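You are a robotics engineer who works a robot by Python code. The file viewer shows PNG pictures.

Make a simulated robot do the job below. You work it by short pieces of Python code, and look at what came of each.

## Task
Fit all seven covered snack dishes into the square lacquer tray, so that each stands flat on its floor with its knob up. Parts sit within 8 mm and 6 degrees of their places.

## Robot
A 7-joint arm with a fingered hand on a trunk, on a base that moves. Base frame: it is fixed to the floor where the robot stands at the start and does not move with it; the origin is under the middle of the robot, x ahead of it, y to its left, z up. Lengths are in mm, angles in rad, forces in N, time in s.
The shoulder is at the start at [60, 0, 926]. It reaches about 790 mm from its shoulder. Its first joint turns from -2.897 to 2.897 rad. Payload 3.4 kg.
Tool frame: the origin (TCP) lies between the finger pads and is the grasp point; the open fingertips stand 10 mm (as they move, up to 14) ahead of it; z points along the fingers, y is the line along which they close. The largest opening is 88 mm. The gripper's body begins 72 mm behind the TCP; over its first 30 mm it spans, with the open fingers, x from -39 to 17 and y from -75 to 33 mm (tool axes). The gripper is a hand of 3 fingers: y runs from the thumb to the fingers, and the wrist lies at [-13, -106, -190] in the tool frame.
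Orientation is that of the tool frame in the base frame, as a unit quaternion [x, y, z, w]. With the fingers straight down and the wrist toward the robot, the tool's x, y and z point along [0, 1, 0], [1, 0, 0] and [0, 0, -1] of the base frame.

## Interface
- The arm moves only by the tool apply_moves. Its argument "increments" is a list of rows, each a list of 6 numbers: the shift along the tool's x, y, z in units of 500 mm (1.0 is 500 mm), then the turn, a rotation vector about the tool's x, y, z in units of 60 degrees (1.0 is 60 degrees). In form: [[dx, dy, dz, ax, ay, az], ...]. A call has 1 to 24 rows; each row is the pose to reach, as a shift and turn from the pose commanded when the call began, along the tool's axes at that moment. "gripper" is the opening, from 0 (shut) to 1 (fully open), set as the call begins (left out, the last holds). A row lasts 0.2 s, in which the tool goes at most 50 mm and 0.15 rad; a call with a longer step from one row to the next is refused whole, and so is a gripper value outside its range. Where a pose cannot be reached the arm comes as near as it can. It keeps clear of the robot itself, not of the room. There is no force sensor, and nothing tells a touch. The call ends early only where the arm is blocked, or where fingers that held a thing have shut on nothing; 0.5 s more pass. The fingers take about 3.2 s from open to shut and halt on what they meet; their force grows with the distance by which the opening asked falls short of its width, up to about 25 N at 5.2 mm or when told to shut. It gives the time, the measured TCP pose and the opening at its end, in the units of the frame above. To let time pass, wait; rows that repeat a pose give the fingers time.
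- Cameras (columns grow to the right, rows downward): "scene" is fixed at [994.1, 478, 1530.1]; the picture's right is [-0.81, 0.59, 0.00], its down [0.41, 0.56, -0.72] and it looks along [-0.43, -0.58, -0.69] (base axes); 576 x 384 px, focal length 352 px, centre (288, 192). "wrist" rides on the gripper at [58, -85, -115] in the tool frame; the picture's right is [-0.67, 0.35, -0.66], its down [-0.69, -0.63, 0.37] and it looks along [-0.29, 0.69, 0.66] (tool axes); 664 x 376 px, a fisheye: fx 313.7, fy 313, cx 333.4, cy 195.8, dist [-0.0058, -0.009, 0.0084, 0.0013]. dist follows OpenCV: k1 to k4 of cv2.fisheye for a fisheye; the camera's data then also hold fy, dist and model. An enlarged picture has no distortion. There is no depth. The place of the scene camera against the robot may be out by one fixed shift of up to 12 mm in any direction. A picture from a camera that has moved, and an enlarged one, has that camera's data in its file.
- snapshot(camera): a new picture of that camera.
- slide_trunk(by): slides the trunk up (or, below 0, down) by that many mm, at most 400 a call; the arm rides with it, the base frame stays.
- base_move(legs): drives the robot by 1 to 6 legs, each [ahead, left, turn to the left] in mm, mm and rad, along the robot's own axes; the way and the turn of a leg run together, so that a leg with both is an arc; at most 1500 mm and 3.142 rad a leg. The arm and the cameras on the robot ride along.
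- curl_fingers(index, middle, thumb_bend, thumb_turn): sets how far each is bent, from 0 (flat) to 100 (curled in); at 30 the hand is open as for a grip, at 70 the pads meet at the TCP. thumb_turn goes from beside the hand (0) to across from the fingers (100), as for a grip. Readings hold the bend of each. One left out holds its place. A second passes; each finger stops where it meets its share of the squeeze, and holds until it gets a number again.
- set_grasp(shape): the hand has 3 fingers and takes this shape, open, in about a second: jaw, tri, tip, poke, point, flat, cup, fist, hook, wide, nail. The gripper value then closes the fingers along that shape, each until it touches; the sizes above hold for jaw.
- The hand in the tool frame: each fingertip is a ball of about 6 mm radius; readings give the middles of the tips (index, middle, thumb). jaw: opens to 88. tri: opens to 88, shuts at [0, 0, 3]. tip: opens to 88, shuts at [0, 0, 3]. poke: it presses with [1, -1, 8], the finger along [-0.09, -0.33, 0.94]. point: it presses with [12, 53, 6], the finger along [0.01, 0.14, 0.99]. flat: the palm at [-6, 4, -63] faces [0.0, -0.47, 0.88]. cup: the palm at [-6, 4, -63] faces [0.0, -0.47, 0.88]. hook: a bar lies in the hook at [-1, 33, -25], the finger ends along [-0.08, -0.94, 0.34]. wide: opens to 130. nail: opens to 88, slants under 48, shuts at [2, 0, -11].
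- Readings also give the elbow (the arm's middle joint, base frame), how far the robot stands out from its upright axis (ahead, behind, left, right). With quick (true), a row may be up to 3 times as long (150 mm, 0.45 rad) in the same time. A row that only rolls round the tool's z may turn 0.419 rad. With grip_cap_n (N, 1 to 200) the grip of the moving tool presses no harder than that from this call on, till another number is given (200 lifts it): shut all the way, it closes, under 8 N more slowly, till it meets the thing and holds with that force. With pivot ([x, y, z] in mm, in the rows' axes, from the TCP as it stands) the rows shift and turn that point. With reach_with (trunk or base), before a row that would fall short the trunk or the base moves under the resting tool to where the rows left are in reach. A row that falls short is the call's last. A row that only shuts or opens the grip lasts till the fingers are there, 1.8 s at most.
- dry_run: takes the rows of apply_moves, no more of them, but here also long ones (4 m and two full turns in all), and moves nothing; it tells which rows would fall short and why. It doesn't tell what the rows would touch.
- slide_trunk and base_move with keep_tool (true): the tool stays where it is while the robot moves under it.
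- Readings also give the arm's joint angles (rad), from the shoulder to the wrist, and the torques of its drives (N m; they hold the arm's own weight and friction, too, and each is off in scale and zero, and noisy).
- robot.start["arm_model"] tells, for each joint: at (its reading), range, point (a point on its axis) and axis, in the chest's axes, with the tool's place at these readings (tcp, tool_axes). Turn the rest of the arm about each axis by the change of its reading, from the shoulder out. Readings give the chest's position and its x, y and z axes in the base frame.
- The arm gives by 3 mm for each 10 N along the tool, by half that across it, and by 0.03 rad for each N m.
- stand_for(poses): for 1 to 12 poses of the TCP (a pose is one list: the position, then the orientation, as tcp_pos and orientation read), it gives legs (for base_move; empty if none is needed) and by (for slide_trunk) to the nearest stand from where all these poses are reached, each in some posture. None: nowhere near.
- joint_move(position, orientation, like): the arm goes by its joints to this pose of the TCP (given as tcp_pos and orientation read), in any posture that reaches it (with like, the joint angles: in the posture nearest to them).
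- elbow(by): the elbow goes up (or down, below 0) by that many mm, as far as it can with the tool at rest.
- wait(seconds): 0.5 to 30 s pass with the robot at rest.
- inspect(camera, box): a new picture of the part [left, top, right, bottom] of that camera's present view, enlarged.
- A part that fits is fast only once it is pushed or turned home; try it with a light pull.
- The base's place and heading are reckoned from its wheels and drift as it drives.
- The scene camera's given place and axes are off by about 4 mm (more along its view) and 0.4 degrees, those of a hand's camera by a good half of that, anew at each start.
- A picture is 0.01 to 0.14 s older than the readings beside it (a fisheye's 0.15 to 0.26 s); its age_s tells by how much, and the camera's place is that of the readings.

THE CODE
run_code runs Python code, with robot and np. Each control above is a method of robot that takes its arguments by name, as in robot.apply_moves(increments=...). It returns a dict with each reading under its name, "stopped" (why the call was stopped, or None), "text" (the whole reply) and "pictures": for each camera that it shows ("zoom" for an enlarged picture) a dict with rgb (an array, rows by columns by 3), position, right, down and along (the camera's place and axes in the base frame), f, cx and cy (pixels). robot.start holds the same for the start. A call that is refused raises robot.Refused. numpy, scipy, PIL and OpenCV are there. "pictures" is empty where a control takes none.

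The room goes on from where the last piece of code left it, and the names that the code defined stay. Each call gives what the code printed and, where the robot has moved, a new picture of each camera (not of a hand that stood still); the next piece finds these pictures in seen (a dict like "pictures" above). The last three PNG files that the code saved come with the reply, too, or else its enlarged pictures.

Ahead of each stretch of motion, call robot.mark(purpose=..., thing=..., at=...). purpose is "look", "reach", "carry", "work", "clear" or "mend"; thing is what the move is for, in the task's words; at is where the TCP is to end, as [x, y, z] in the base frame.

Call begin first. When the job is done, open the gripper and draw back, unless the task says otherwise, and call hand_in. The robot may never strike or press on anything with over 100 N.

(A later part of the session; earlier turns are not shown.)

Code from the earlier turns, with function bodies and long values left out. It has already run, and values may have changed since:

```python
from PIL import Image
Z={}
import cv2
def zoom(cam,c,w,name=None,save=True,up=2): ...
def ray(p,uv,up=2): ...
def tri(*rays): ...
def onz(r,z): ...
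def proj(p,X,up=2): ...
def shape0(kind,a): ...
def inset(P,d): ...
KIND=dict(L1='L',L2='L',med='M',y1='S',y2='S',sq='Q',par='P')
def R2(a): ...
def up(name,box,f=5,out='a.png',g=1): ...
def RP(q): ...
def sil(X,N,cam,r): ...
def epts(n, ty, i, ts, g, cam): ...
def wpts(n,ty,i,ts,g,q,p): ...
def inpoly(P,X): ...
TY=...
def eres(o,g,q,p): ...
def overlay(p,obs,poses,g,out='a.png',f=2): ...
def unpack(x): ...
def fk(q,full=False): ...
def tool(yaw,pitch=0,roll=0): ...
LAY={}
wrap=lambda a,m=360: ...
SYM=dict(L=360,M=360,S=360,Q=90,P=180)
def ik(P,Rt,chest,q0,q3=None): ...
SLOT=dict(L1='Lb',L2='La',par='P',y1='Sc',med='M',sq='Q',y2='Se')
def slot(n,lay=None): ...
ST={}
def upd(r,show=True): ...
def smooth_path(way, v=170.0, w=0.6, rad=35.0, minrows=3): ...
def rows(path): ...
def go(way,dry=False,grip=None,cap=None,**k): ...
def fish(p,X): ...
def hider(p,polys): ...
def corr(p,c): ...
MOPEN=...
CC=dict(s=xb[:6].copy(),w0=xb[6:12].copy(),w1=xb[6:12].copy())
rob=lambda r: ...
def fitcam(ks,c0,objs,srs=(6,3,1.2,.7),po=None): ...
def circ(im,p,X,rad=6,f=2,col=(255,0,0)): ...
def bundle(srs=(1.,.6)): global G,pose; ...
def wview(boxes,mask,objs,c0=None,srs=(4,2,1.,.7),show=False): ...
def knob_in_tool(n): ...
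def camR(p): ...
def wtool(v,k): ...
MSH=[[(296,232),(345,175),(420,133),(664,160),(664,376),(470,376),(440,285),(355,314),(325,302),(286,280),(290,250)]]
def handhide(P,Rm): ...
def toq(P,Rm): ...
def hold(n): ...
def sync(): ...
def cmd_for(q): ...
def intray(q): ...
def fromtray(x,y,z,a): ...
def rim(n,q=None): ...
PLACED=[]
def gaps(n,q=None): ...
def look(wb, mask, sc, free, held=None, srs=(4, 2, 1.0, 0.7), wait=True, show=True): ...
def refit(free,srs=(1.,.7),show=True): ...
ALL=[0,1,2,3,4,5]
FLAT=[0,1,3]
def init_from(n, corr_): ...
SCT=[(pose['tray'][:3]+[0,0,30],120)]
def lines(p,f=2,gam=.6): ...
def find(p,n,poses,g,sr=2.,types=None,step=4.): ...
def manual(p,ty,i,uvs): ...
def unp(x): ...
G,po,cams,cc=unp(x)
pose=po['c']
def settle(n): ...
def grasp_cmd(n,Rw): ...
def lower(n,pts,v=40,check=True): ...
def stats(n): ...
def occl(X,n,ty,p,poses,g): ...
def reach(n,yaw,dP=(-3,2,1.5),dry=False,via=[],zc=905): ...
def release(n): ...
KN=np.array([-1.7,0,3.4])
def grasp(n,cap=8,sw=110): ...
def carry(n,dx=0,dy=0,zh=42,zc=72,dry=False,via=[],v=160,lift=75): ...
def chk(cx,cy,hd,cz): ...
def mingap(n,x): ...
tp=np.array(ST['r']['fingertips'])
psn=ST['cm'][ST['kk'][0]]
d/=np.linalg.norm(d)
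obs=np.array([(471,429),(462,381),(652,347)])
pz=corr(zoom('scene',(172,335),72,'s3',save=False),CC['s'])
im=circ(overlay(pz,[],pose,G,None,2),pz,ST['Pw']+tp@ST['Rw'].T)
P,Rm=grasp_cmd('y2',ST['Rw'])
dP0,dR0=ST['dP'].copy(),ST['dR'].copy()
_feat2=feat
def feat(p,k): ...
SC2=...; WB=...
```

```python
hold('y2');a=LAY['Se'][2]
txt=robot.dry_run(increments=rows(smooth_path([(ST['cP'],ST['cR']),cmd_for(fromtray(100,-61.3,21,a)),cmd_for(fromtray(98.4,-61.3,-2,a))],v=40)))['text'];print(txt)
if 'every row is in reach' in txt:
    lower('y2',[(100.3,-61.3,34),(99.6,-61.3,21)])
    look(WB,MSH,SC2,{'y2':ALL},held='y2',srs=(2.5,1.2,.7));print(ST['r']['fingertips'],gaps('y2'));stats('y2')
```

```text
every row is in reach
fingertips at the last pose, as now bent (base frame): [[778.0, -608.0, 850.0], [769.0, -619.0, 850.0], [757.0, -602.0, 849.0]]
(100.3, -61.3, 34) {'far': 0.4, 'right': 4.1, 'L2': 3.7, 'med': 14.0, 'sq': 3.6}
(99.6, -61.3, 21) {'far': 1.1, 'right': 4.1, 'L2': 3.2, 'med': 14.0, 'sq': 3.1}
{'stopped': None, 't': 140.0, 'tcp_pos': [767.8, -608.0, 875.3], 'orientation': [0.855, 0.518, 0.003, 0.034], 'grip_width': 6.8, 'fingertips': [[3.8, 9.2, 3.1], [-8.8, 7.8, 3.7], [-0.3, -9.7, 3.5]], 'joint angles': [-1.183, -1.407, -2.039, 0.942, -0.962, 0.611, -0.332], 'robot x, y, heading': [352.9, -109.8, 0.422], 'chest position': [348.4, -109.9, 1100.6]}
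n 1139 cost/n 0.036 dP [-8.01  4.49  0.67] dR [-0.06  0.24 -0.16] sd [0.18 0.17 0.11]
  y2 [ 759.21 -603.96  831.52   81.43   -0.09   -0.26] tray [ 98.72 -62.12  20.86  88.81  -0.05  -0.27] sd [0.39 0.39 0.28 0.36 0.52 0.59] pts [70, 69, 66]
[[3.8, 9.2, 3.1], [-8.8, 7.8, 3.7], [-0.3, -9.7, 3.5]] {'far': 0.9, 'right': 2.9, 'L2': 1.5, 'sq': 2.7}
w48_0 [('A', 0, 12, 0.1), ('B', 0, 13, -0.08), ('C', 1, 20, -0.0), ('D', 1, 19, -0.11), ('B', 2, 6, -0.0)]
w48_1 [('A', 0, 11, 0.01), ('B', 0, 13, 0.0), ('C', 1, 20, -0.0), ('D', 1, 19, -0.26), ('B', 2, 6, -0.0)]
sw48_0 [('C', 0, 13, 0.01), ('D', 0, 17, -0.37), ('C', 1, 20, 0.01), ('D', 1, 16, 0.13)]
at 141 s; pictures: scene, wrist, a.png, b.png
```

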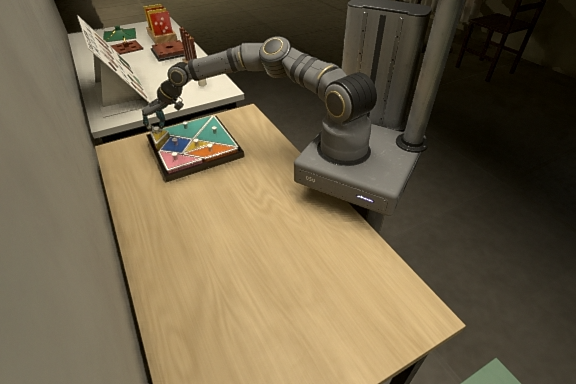

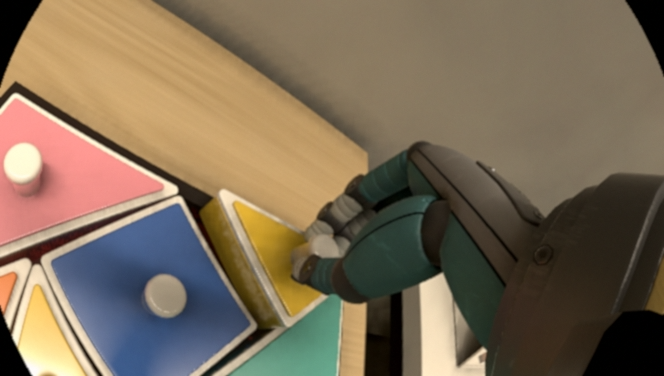

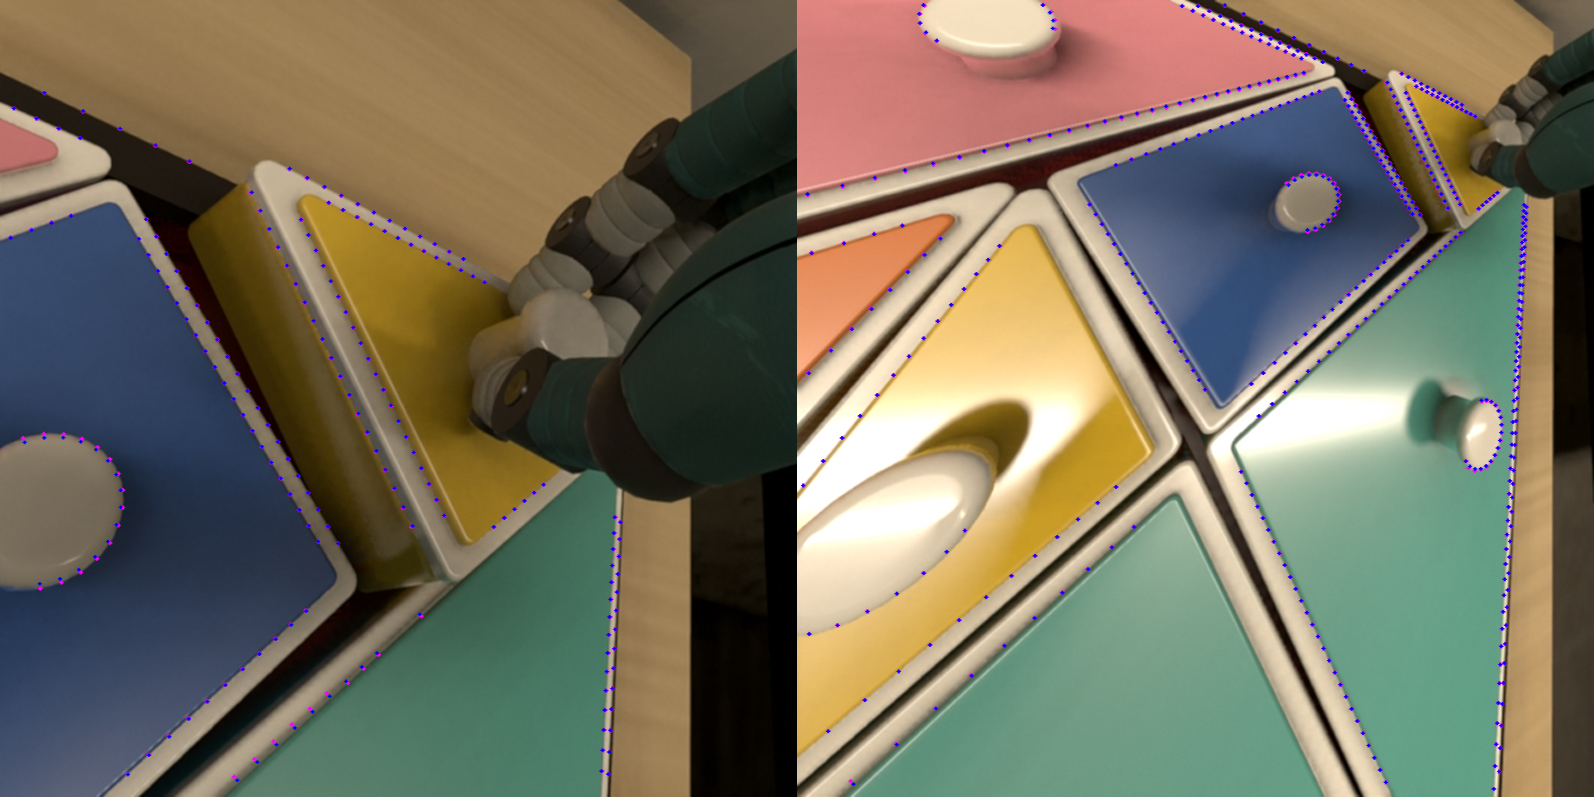

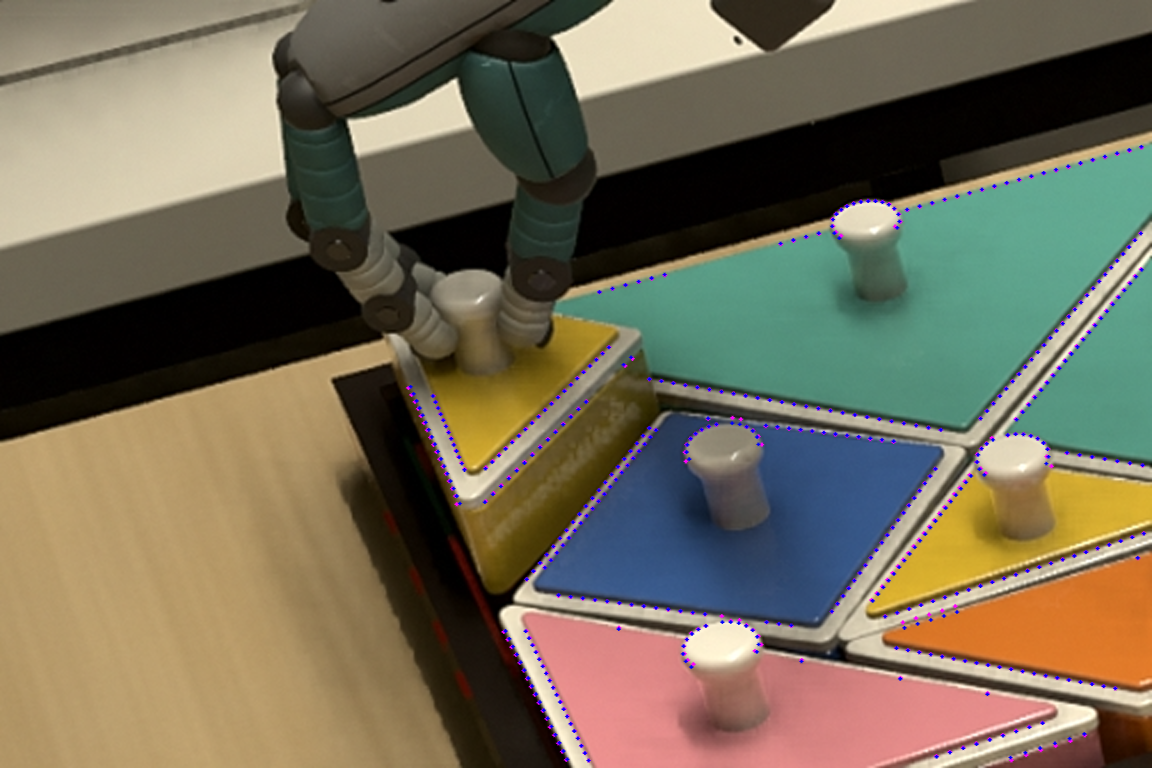

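```python
lower('y2',[(98.4,-61.3,16,-.3),(98.4,-60.8,0,-.3)],v=35)
look(WB,MSH,SC2,{'y2':ALL},held='y2',srs=(2,1.2,.7));print(ST['r']['fingertips'],gaps('y2'));stats('y2')
if intray(pose['y2'])[2]<1.5:
    hold('y2');SCT0=SCT;SCT=SC2;release('y2');SCT=SCT0
```

```text
(98.4, -61.3, 16, -0.3) {'far': 2.0, 'right': 4.0, 'L2': 2.4, 'med': 14.2, 'sq': 2.2}
(98.4, -60.8, 0, -0.3) {'far': 2.0, 'right': 4.5, 'L2': 2.7, 'med': 13.7, 'sq': 1.8}
{'stopped': None, 't': 141.9, 'tcp_pos': [768.2, -606.7, 855.1], 'orientation': [0.85, 0.526, 0.002, 0.031], 'grip_width': 6.8, 'fingertips': [[3.8, 9.2, 3.1], [-8.8, 7.8, 3.7], [-0.3, -9.7, 3.5]], 'joint angles': [-1.216, -1.429, -2.101, 0.902, -0.869, 0.585, -0.41], 'robot x, y, heading': [352.9, -109.8, 0.422], 'chest position': [348.4, -109.9, 1100.1]}
n 1102 cost/n 0.043 dP [-6.66  4.81  0.83] dR [ 0.12  0.23 -0.09] sd [0.17 0.15 0.11]
  y2 [ 760.29 -602.4   810.99   82.46   -0.15   -0.02] tray [ 99.6  -60.43   0.32  89.84  -0.15  -0.04] sd [0.37 0.37 0.28 0.34 0.48 0.56] pts [53, 53, 53]
[[3.8, 9.2, 3.1], [-8.8, 7.8, 3.7], [-0.3, -9.7, 3.5]] {'far': 0.9, 'right': 4.9, 'L2': 3.9, 'med': 13.2, 'sq': 2.4}
w49_0 [('A', 0, 14, 0.05), ('B', 0, 13, -0.03), ('C', 1, 20, 0.0), ('B', 2, 6, -0.01)]
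w49_1 [('A', 0, 14, -0.18), ('B', 0, 13, 0.05), ('C', 1, 20, 0.01), ('B', 2, 6, 0.04)]
sw49_0 [('C', 0, 14, 0.03), ('D', 0, 19, -0.43), ('C', 1, 20, -0.02)]
{'stopped': None, 't': 143.8, 'tcp_pos': [768.2, -606.5, 854.6], 'orientation': [0.85, 0.526, 0.002, 0.031], 'grip_width': 28.8, 'fingertips': [[4.3, 20.9, 3.0], [-8.7, 21.8, 2.8], [0.8, -22.8, 3.5]], 'joint angles': [-1.216, -1.431, -2.101, 0.902, -0.871, 0.583, -0.408], 'robot x, y, heading': [352.9, -109.8, 0.422], 'chest position': [348.3, -109.8, 1100.1]}
n 1009 cost/n 0.045 dP [-6.7   4.82  0.23] dR [ 0.13  0.23 -0.1 ] sd [0.17 0.16 0.11]
  y2 [ 760.3  -602.64  810.67   82.76    0.      0.  ] tray [ 99.63 -60.67   0.    90.14   0.     0.  ] sd [0.12 0.12 0.19] pts [54, 56, 52]
{'far': 0.9, 'right': 4.8, 'L2': 3.6, 'med': 13.4, 'sq': 2.8}
w50_0 [('A', 0, 16, 0.01), ('B', 0, 15, -0.07), ('C', 1, 16, -0.01), ('K', 0, 7, -0.22)]
w50_1 [('A', 0, 16, -0.22), ('B', 0, 15, 0.04), ('C', 1, 16, 0.0), ('K', 0, 9, -0.47)]
sw50_0 [('C', 0, 14, 0.16), ('D', 0, 18, -0.31), ('C', 1, 20, -0.01)]
at 144 s; pictures: scene, wrist, a.png, b.png
```

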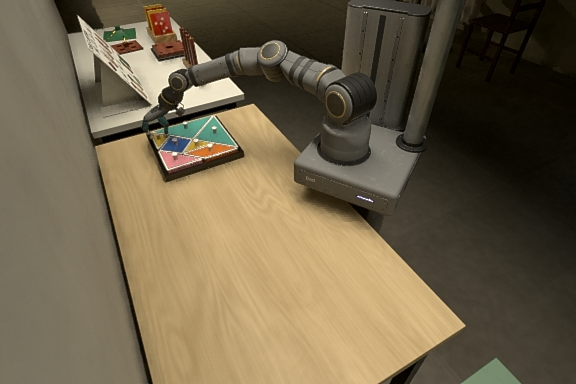

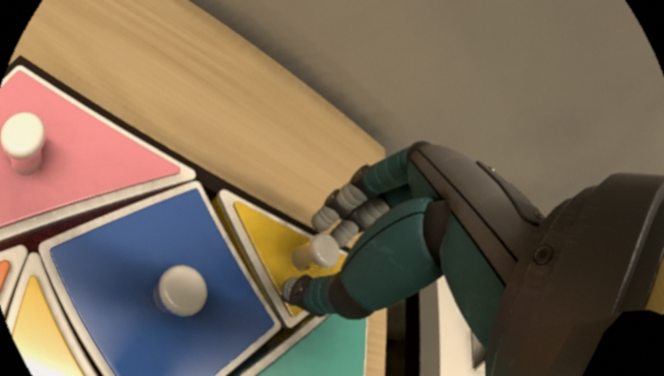

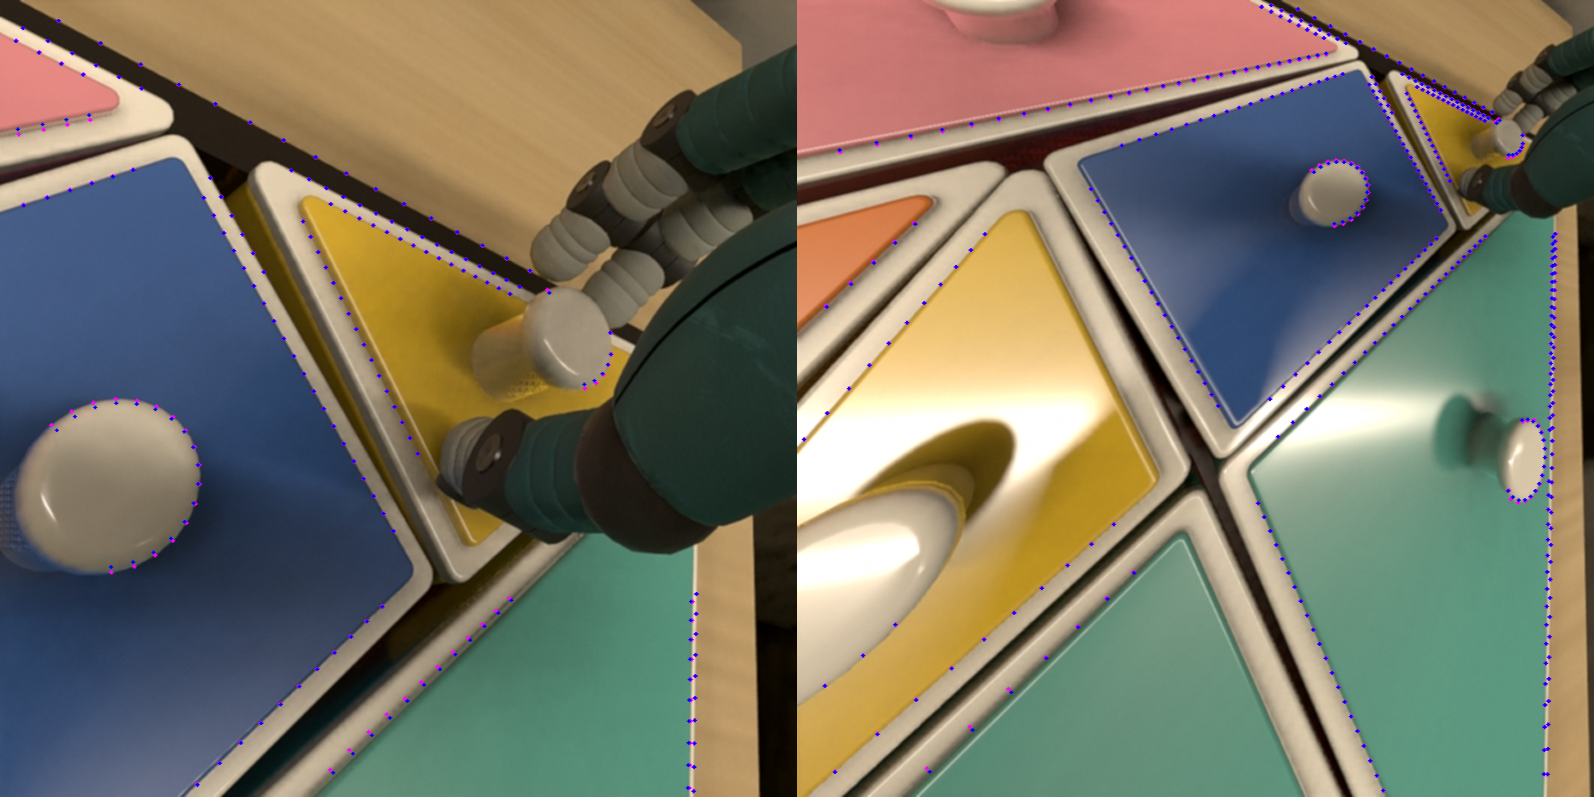

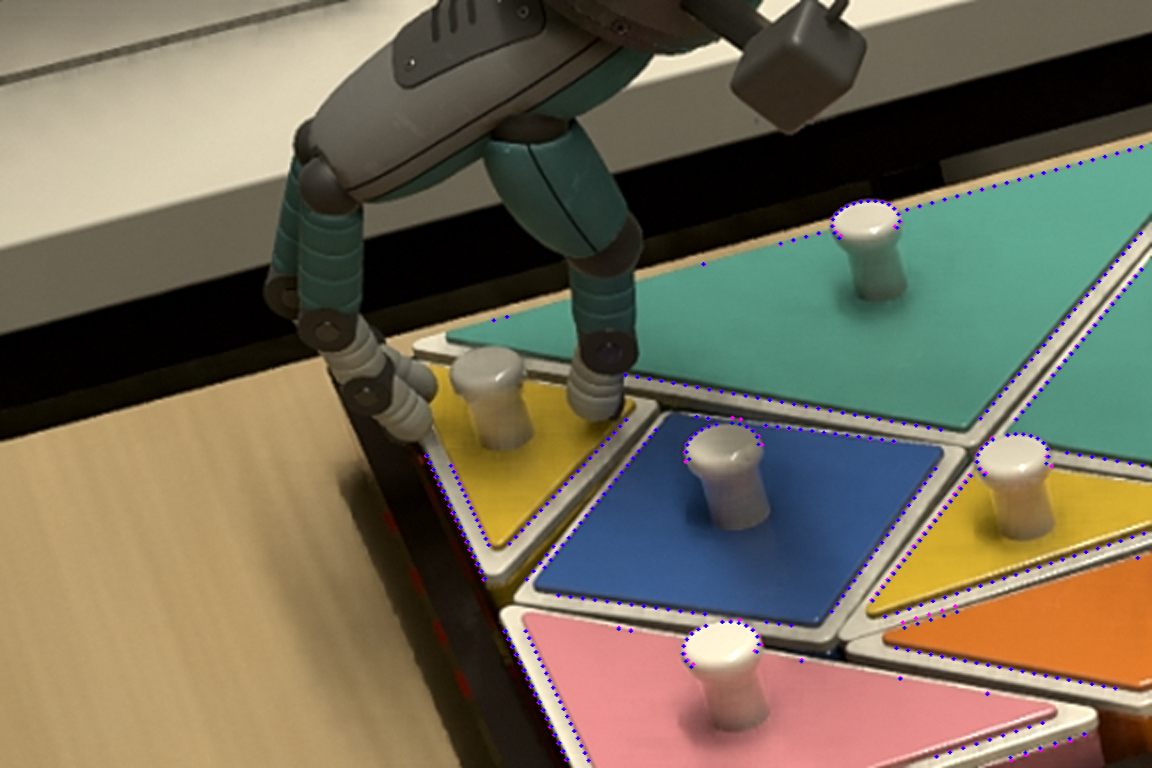

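```python
way=[(ST['cP']+[0,0,65],ST['cR']),(np.array([610,-520,1030.]),ST['cR'])]
txt=robot.dry_run(increments=rows(smooth_path([(ST['cP'],ST['cR'])]+way,v=170,rad=25)))['text'];print(txt)
if 'every row is in reach' in txt:
    robot.mark(purpose='clear',thing='lacquer tray with the seven dishes',at=[610,-520,1030])
    go(way,v=170,rad=25,grip=1)
    look([((180,190),300)],MOPEN,[(pose['tray'][:3]+[0,0,30],108)],{},srs=(5,2,1,.7),show=False)
    refit({**{m:ALL for m in PLACED},'tray':FLAT},srs=(.7,.6))
    for m in PLACED:
        q=intray(pose[m]);l=LAY[SLOT[m]];print(m,'off mm',round(float(np.linalg.norm(q[:2]-l[:2])),1),'deg',round(float(wrap(q[3]-l[2],SYM[KIND[m]])),1),'z',round(float(q[2]),1),'tilt',round(float(np.hypot(*q[4:])),1))
    Image.fromarray(cv2.resize(Z[ST['kk'][0]]['rgb'],None,fx=2,fy=2,interpolation=cv2.INTER_CUBIC)).save('b.png')
```

```text
every row is in reach
fingertips at the last pose, as now bent (base frame): [[632.0, -524.0, 1028.0], [626.0, -538.0, 1029.0], [590.0, -509.0, 1026.0]]
{'stopped': None, 't': 147.1, 'tcp_pos': [611.5, -519.0, 1031.1], 'orientation': [0.85, 0.526, 0.001, 0.031], 'grip_width': 86.7, 'fingertips': [[4.8, 47.1, 2.5], [-10.1, 50.1, 4.1], [0.5, -49.6, 0.9]], 'joint angles': [-0.456, -0.658, -1.918, 1.763, -0.25, 0.576, -0.67], 'robot x, y, heading': [352.9, -109.8, 0.422], 'chest position': [348.7, -109.3, 1100.3]}
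n 1827 cost/n 0.042 dP [-5.16  3.74 -0.67] dR [0.17 0.24 0.01] sd [0.32 0.38 0.32]
n 1842 cost/n 0.031 dP [-4.81  4.2  -1.08] dR [-0.02  0.24 -0.07] sd [0.63 0.61 0.55]
  L1 [ 589.75 -519.95  810.95  -97.06   -0.05    0.14] tray [-80.18  -0.05   0.29 -89.68  -0.06   0.13] sd [0.16 0.34 0.23 0.06 0.1  0.17] pts [85, 215]
  L2 [ 657.5  -609.07  810.45   -7.67    0.24   -0.08] tray [ -1.54 -79.72  -0.22  -0.29   0.25  -0.05] sd [0.2  0.39 0.25 0.14 0.12 0.13] pts [159, 136]
  par [ 649.14 -436.44  810.77   -7.62   -0.2     0.07] tray [-32.02  90.4    0.1   -0.24  -0.21   0.04] sd [0.24 0.38 0.28 0.09 0.48 0.24] pts [144, 113]
  y1 [ 672.64 -490.23  810.84  174.28   -0.56    0.17] tray [  -1.79   40.08    0.17 -178.33   -0.58    0.1 ] sd [0.34 0.42 0.29 0.25 0.53 0.39] pts [66, 75]
  med [ 759.13 -460.49  810.61  -51.9     0.24   -0.43] tray [ 80.16  80.68  -0.05 -44.52   0.29  -0.39] sd [0.18 0.36 0.24 0.12 0.26 0.26] pts [174, 115]
  sq [ 726.88 -536.29  810.43 -138.3     0.18   -0.04] tray [  57.91    1.37   -0.24 -130.92    0.18   -0.01] sd [0.17 0.35 0.25 0.25 0.19 0.2 ] pts [82, 88]
  y2 [ 760.53 -602.19  810.74   82.73    0.44   -0.4 ] tray [ 99.75 -59.65   0.07  90.11   0.49  -0.34] sd [0.28 0.57 0.3  0.21 0.36 0.49] pts [71, 105]
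  tray [ 669.27 -530.21  803.08   -7.38    0.      0.  ] tray [ 0.    0.   -7.59  0.    0.    0.  ] sd [0.12 0.31 0.06] pts [89, 74]
L1 off mm 1.3 deg 0.3 z 0.3 tilt 0.1
L2 off mm 1.8 deg -0.3 z -0.2 tilt 0.3
par off mm 3.0 deg -0.2 z 0.1 tilt 0.2
y1 off mm 1.9 deg 1.7 z 0.2 tilt 0.6
med off mm 2.2 deg 0.5 z -0.1 tilt 0.5
sq off mm 1.8 deg 4.1 z -0.2 tilt 0.2
y2 off mm 1.3 deg 0.1 z 0.1 tilt 0.6
at 148 s; pictures: scene, wrist, a.png, b.png
```

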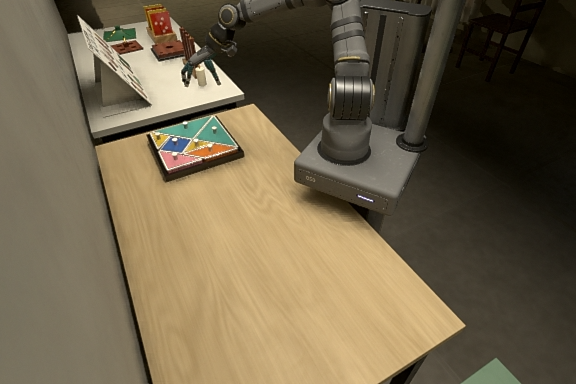

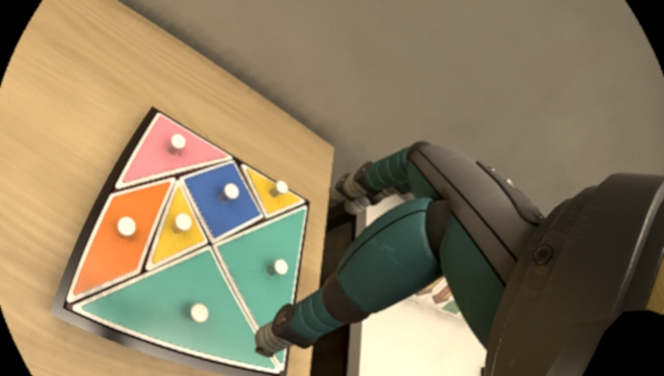

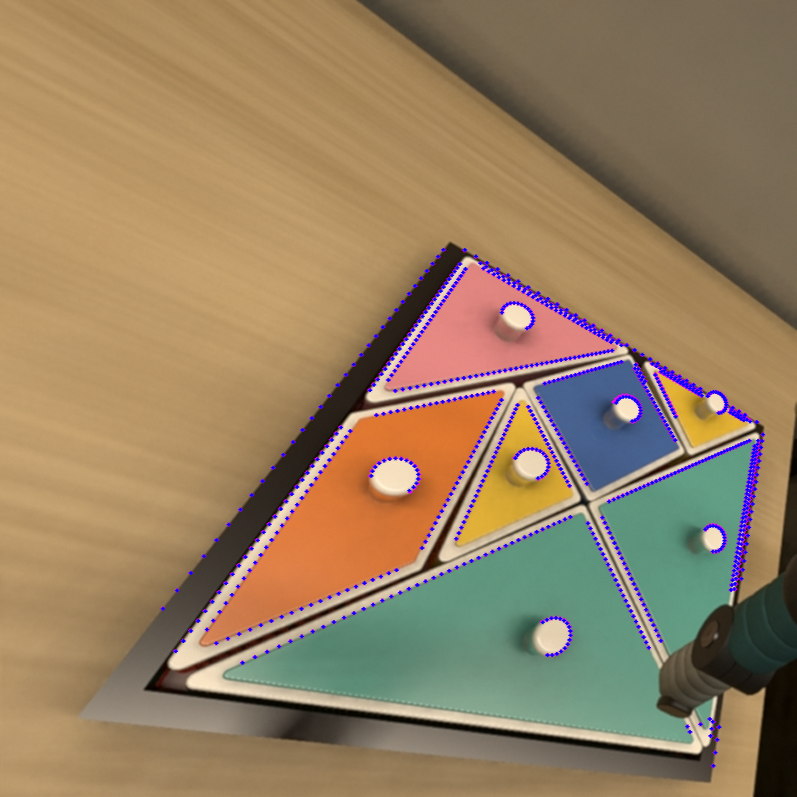

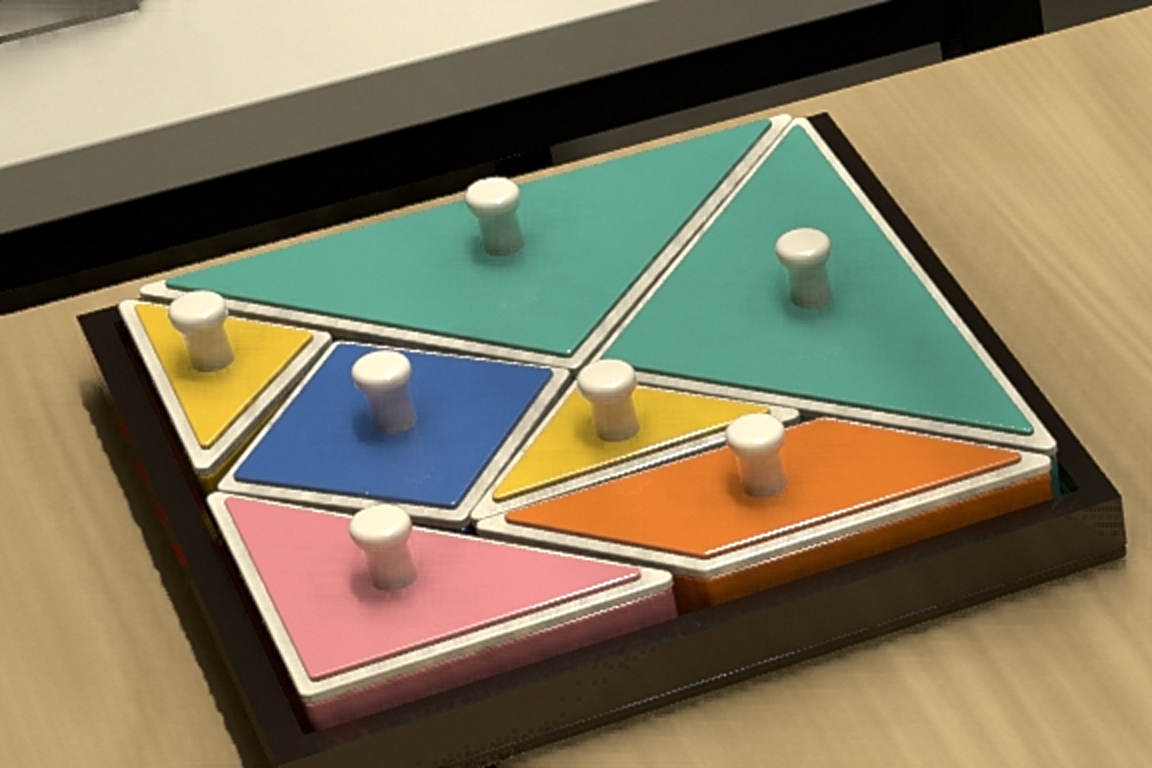

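Request:
hand_in()

```text
Handed in.
```

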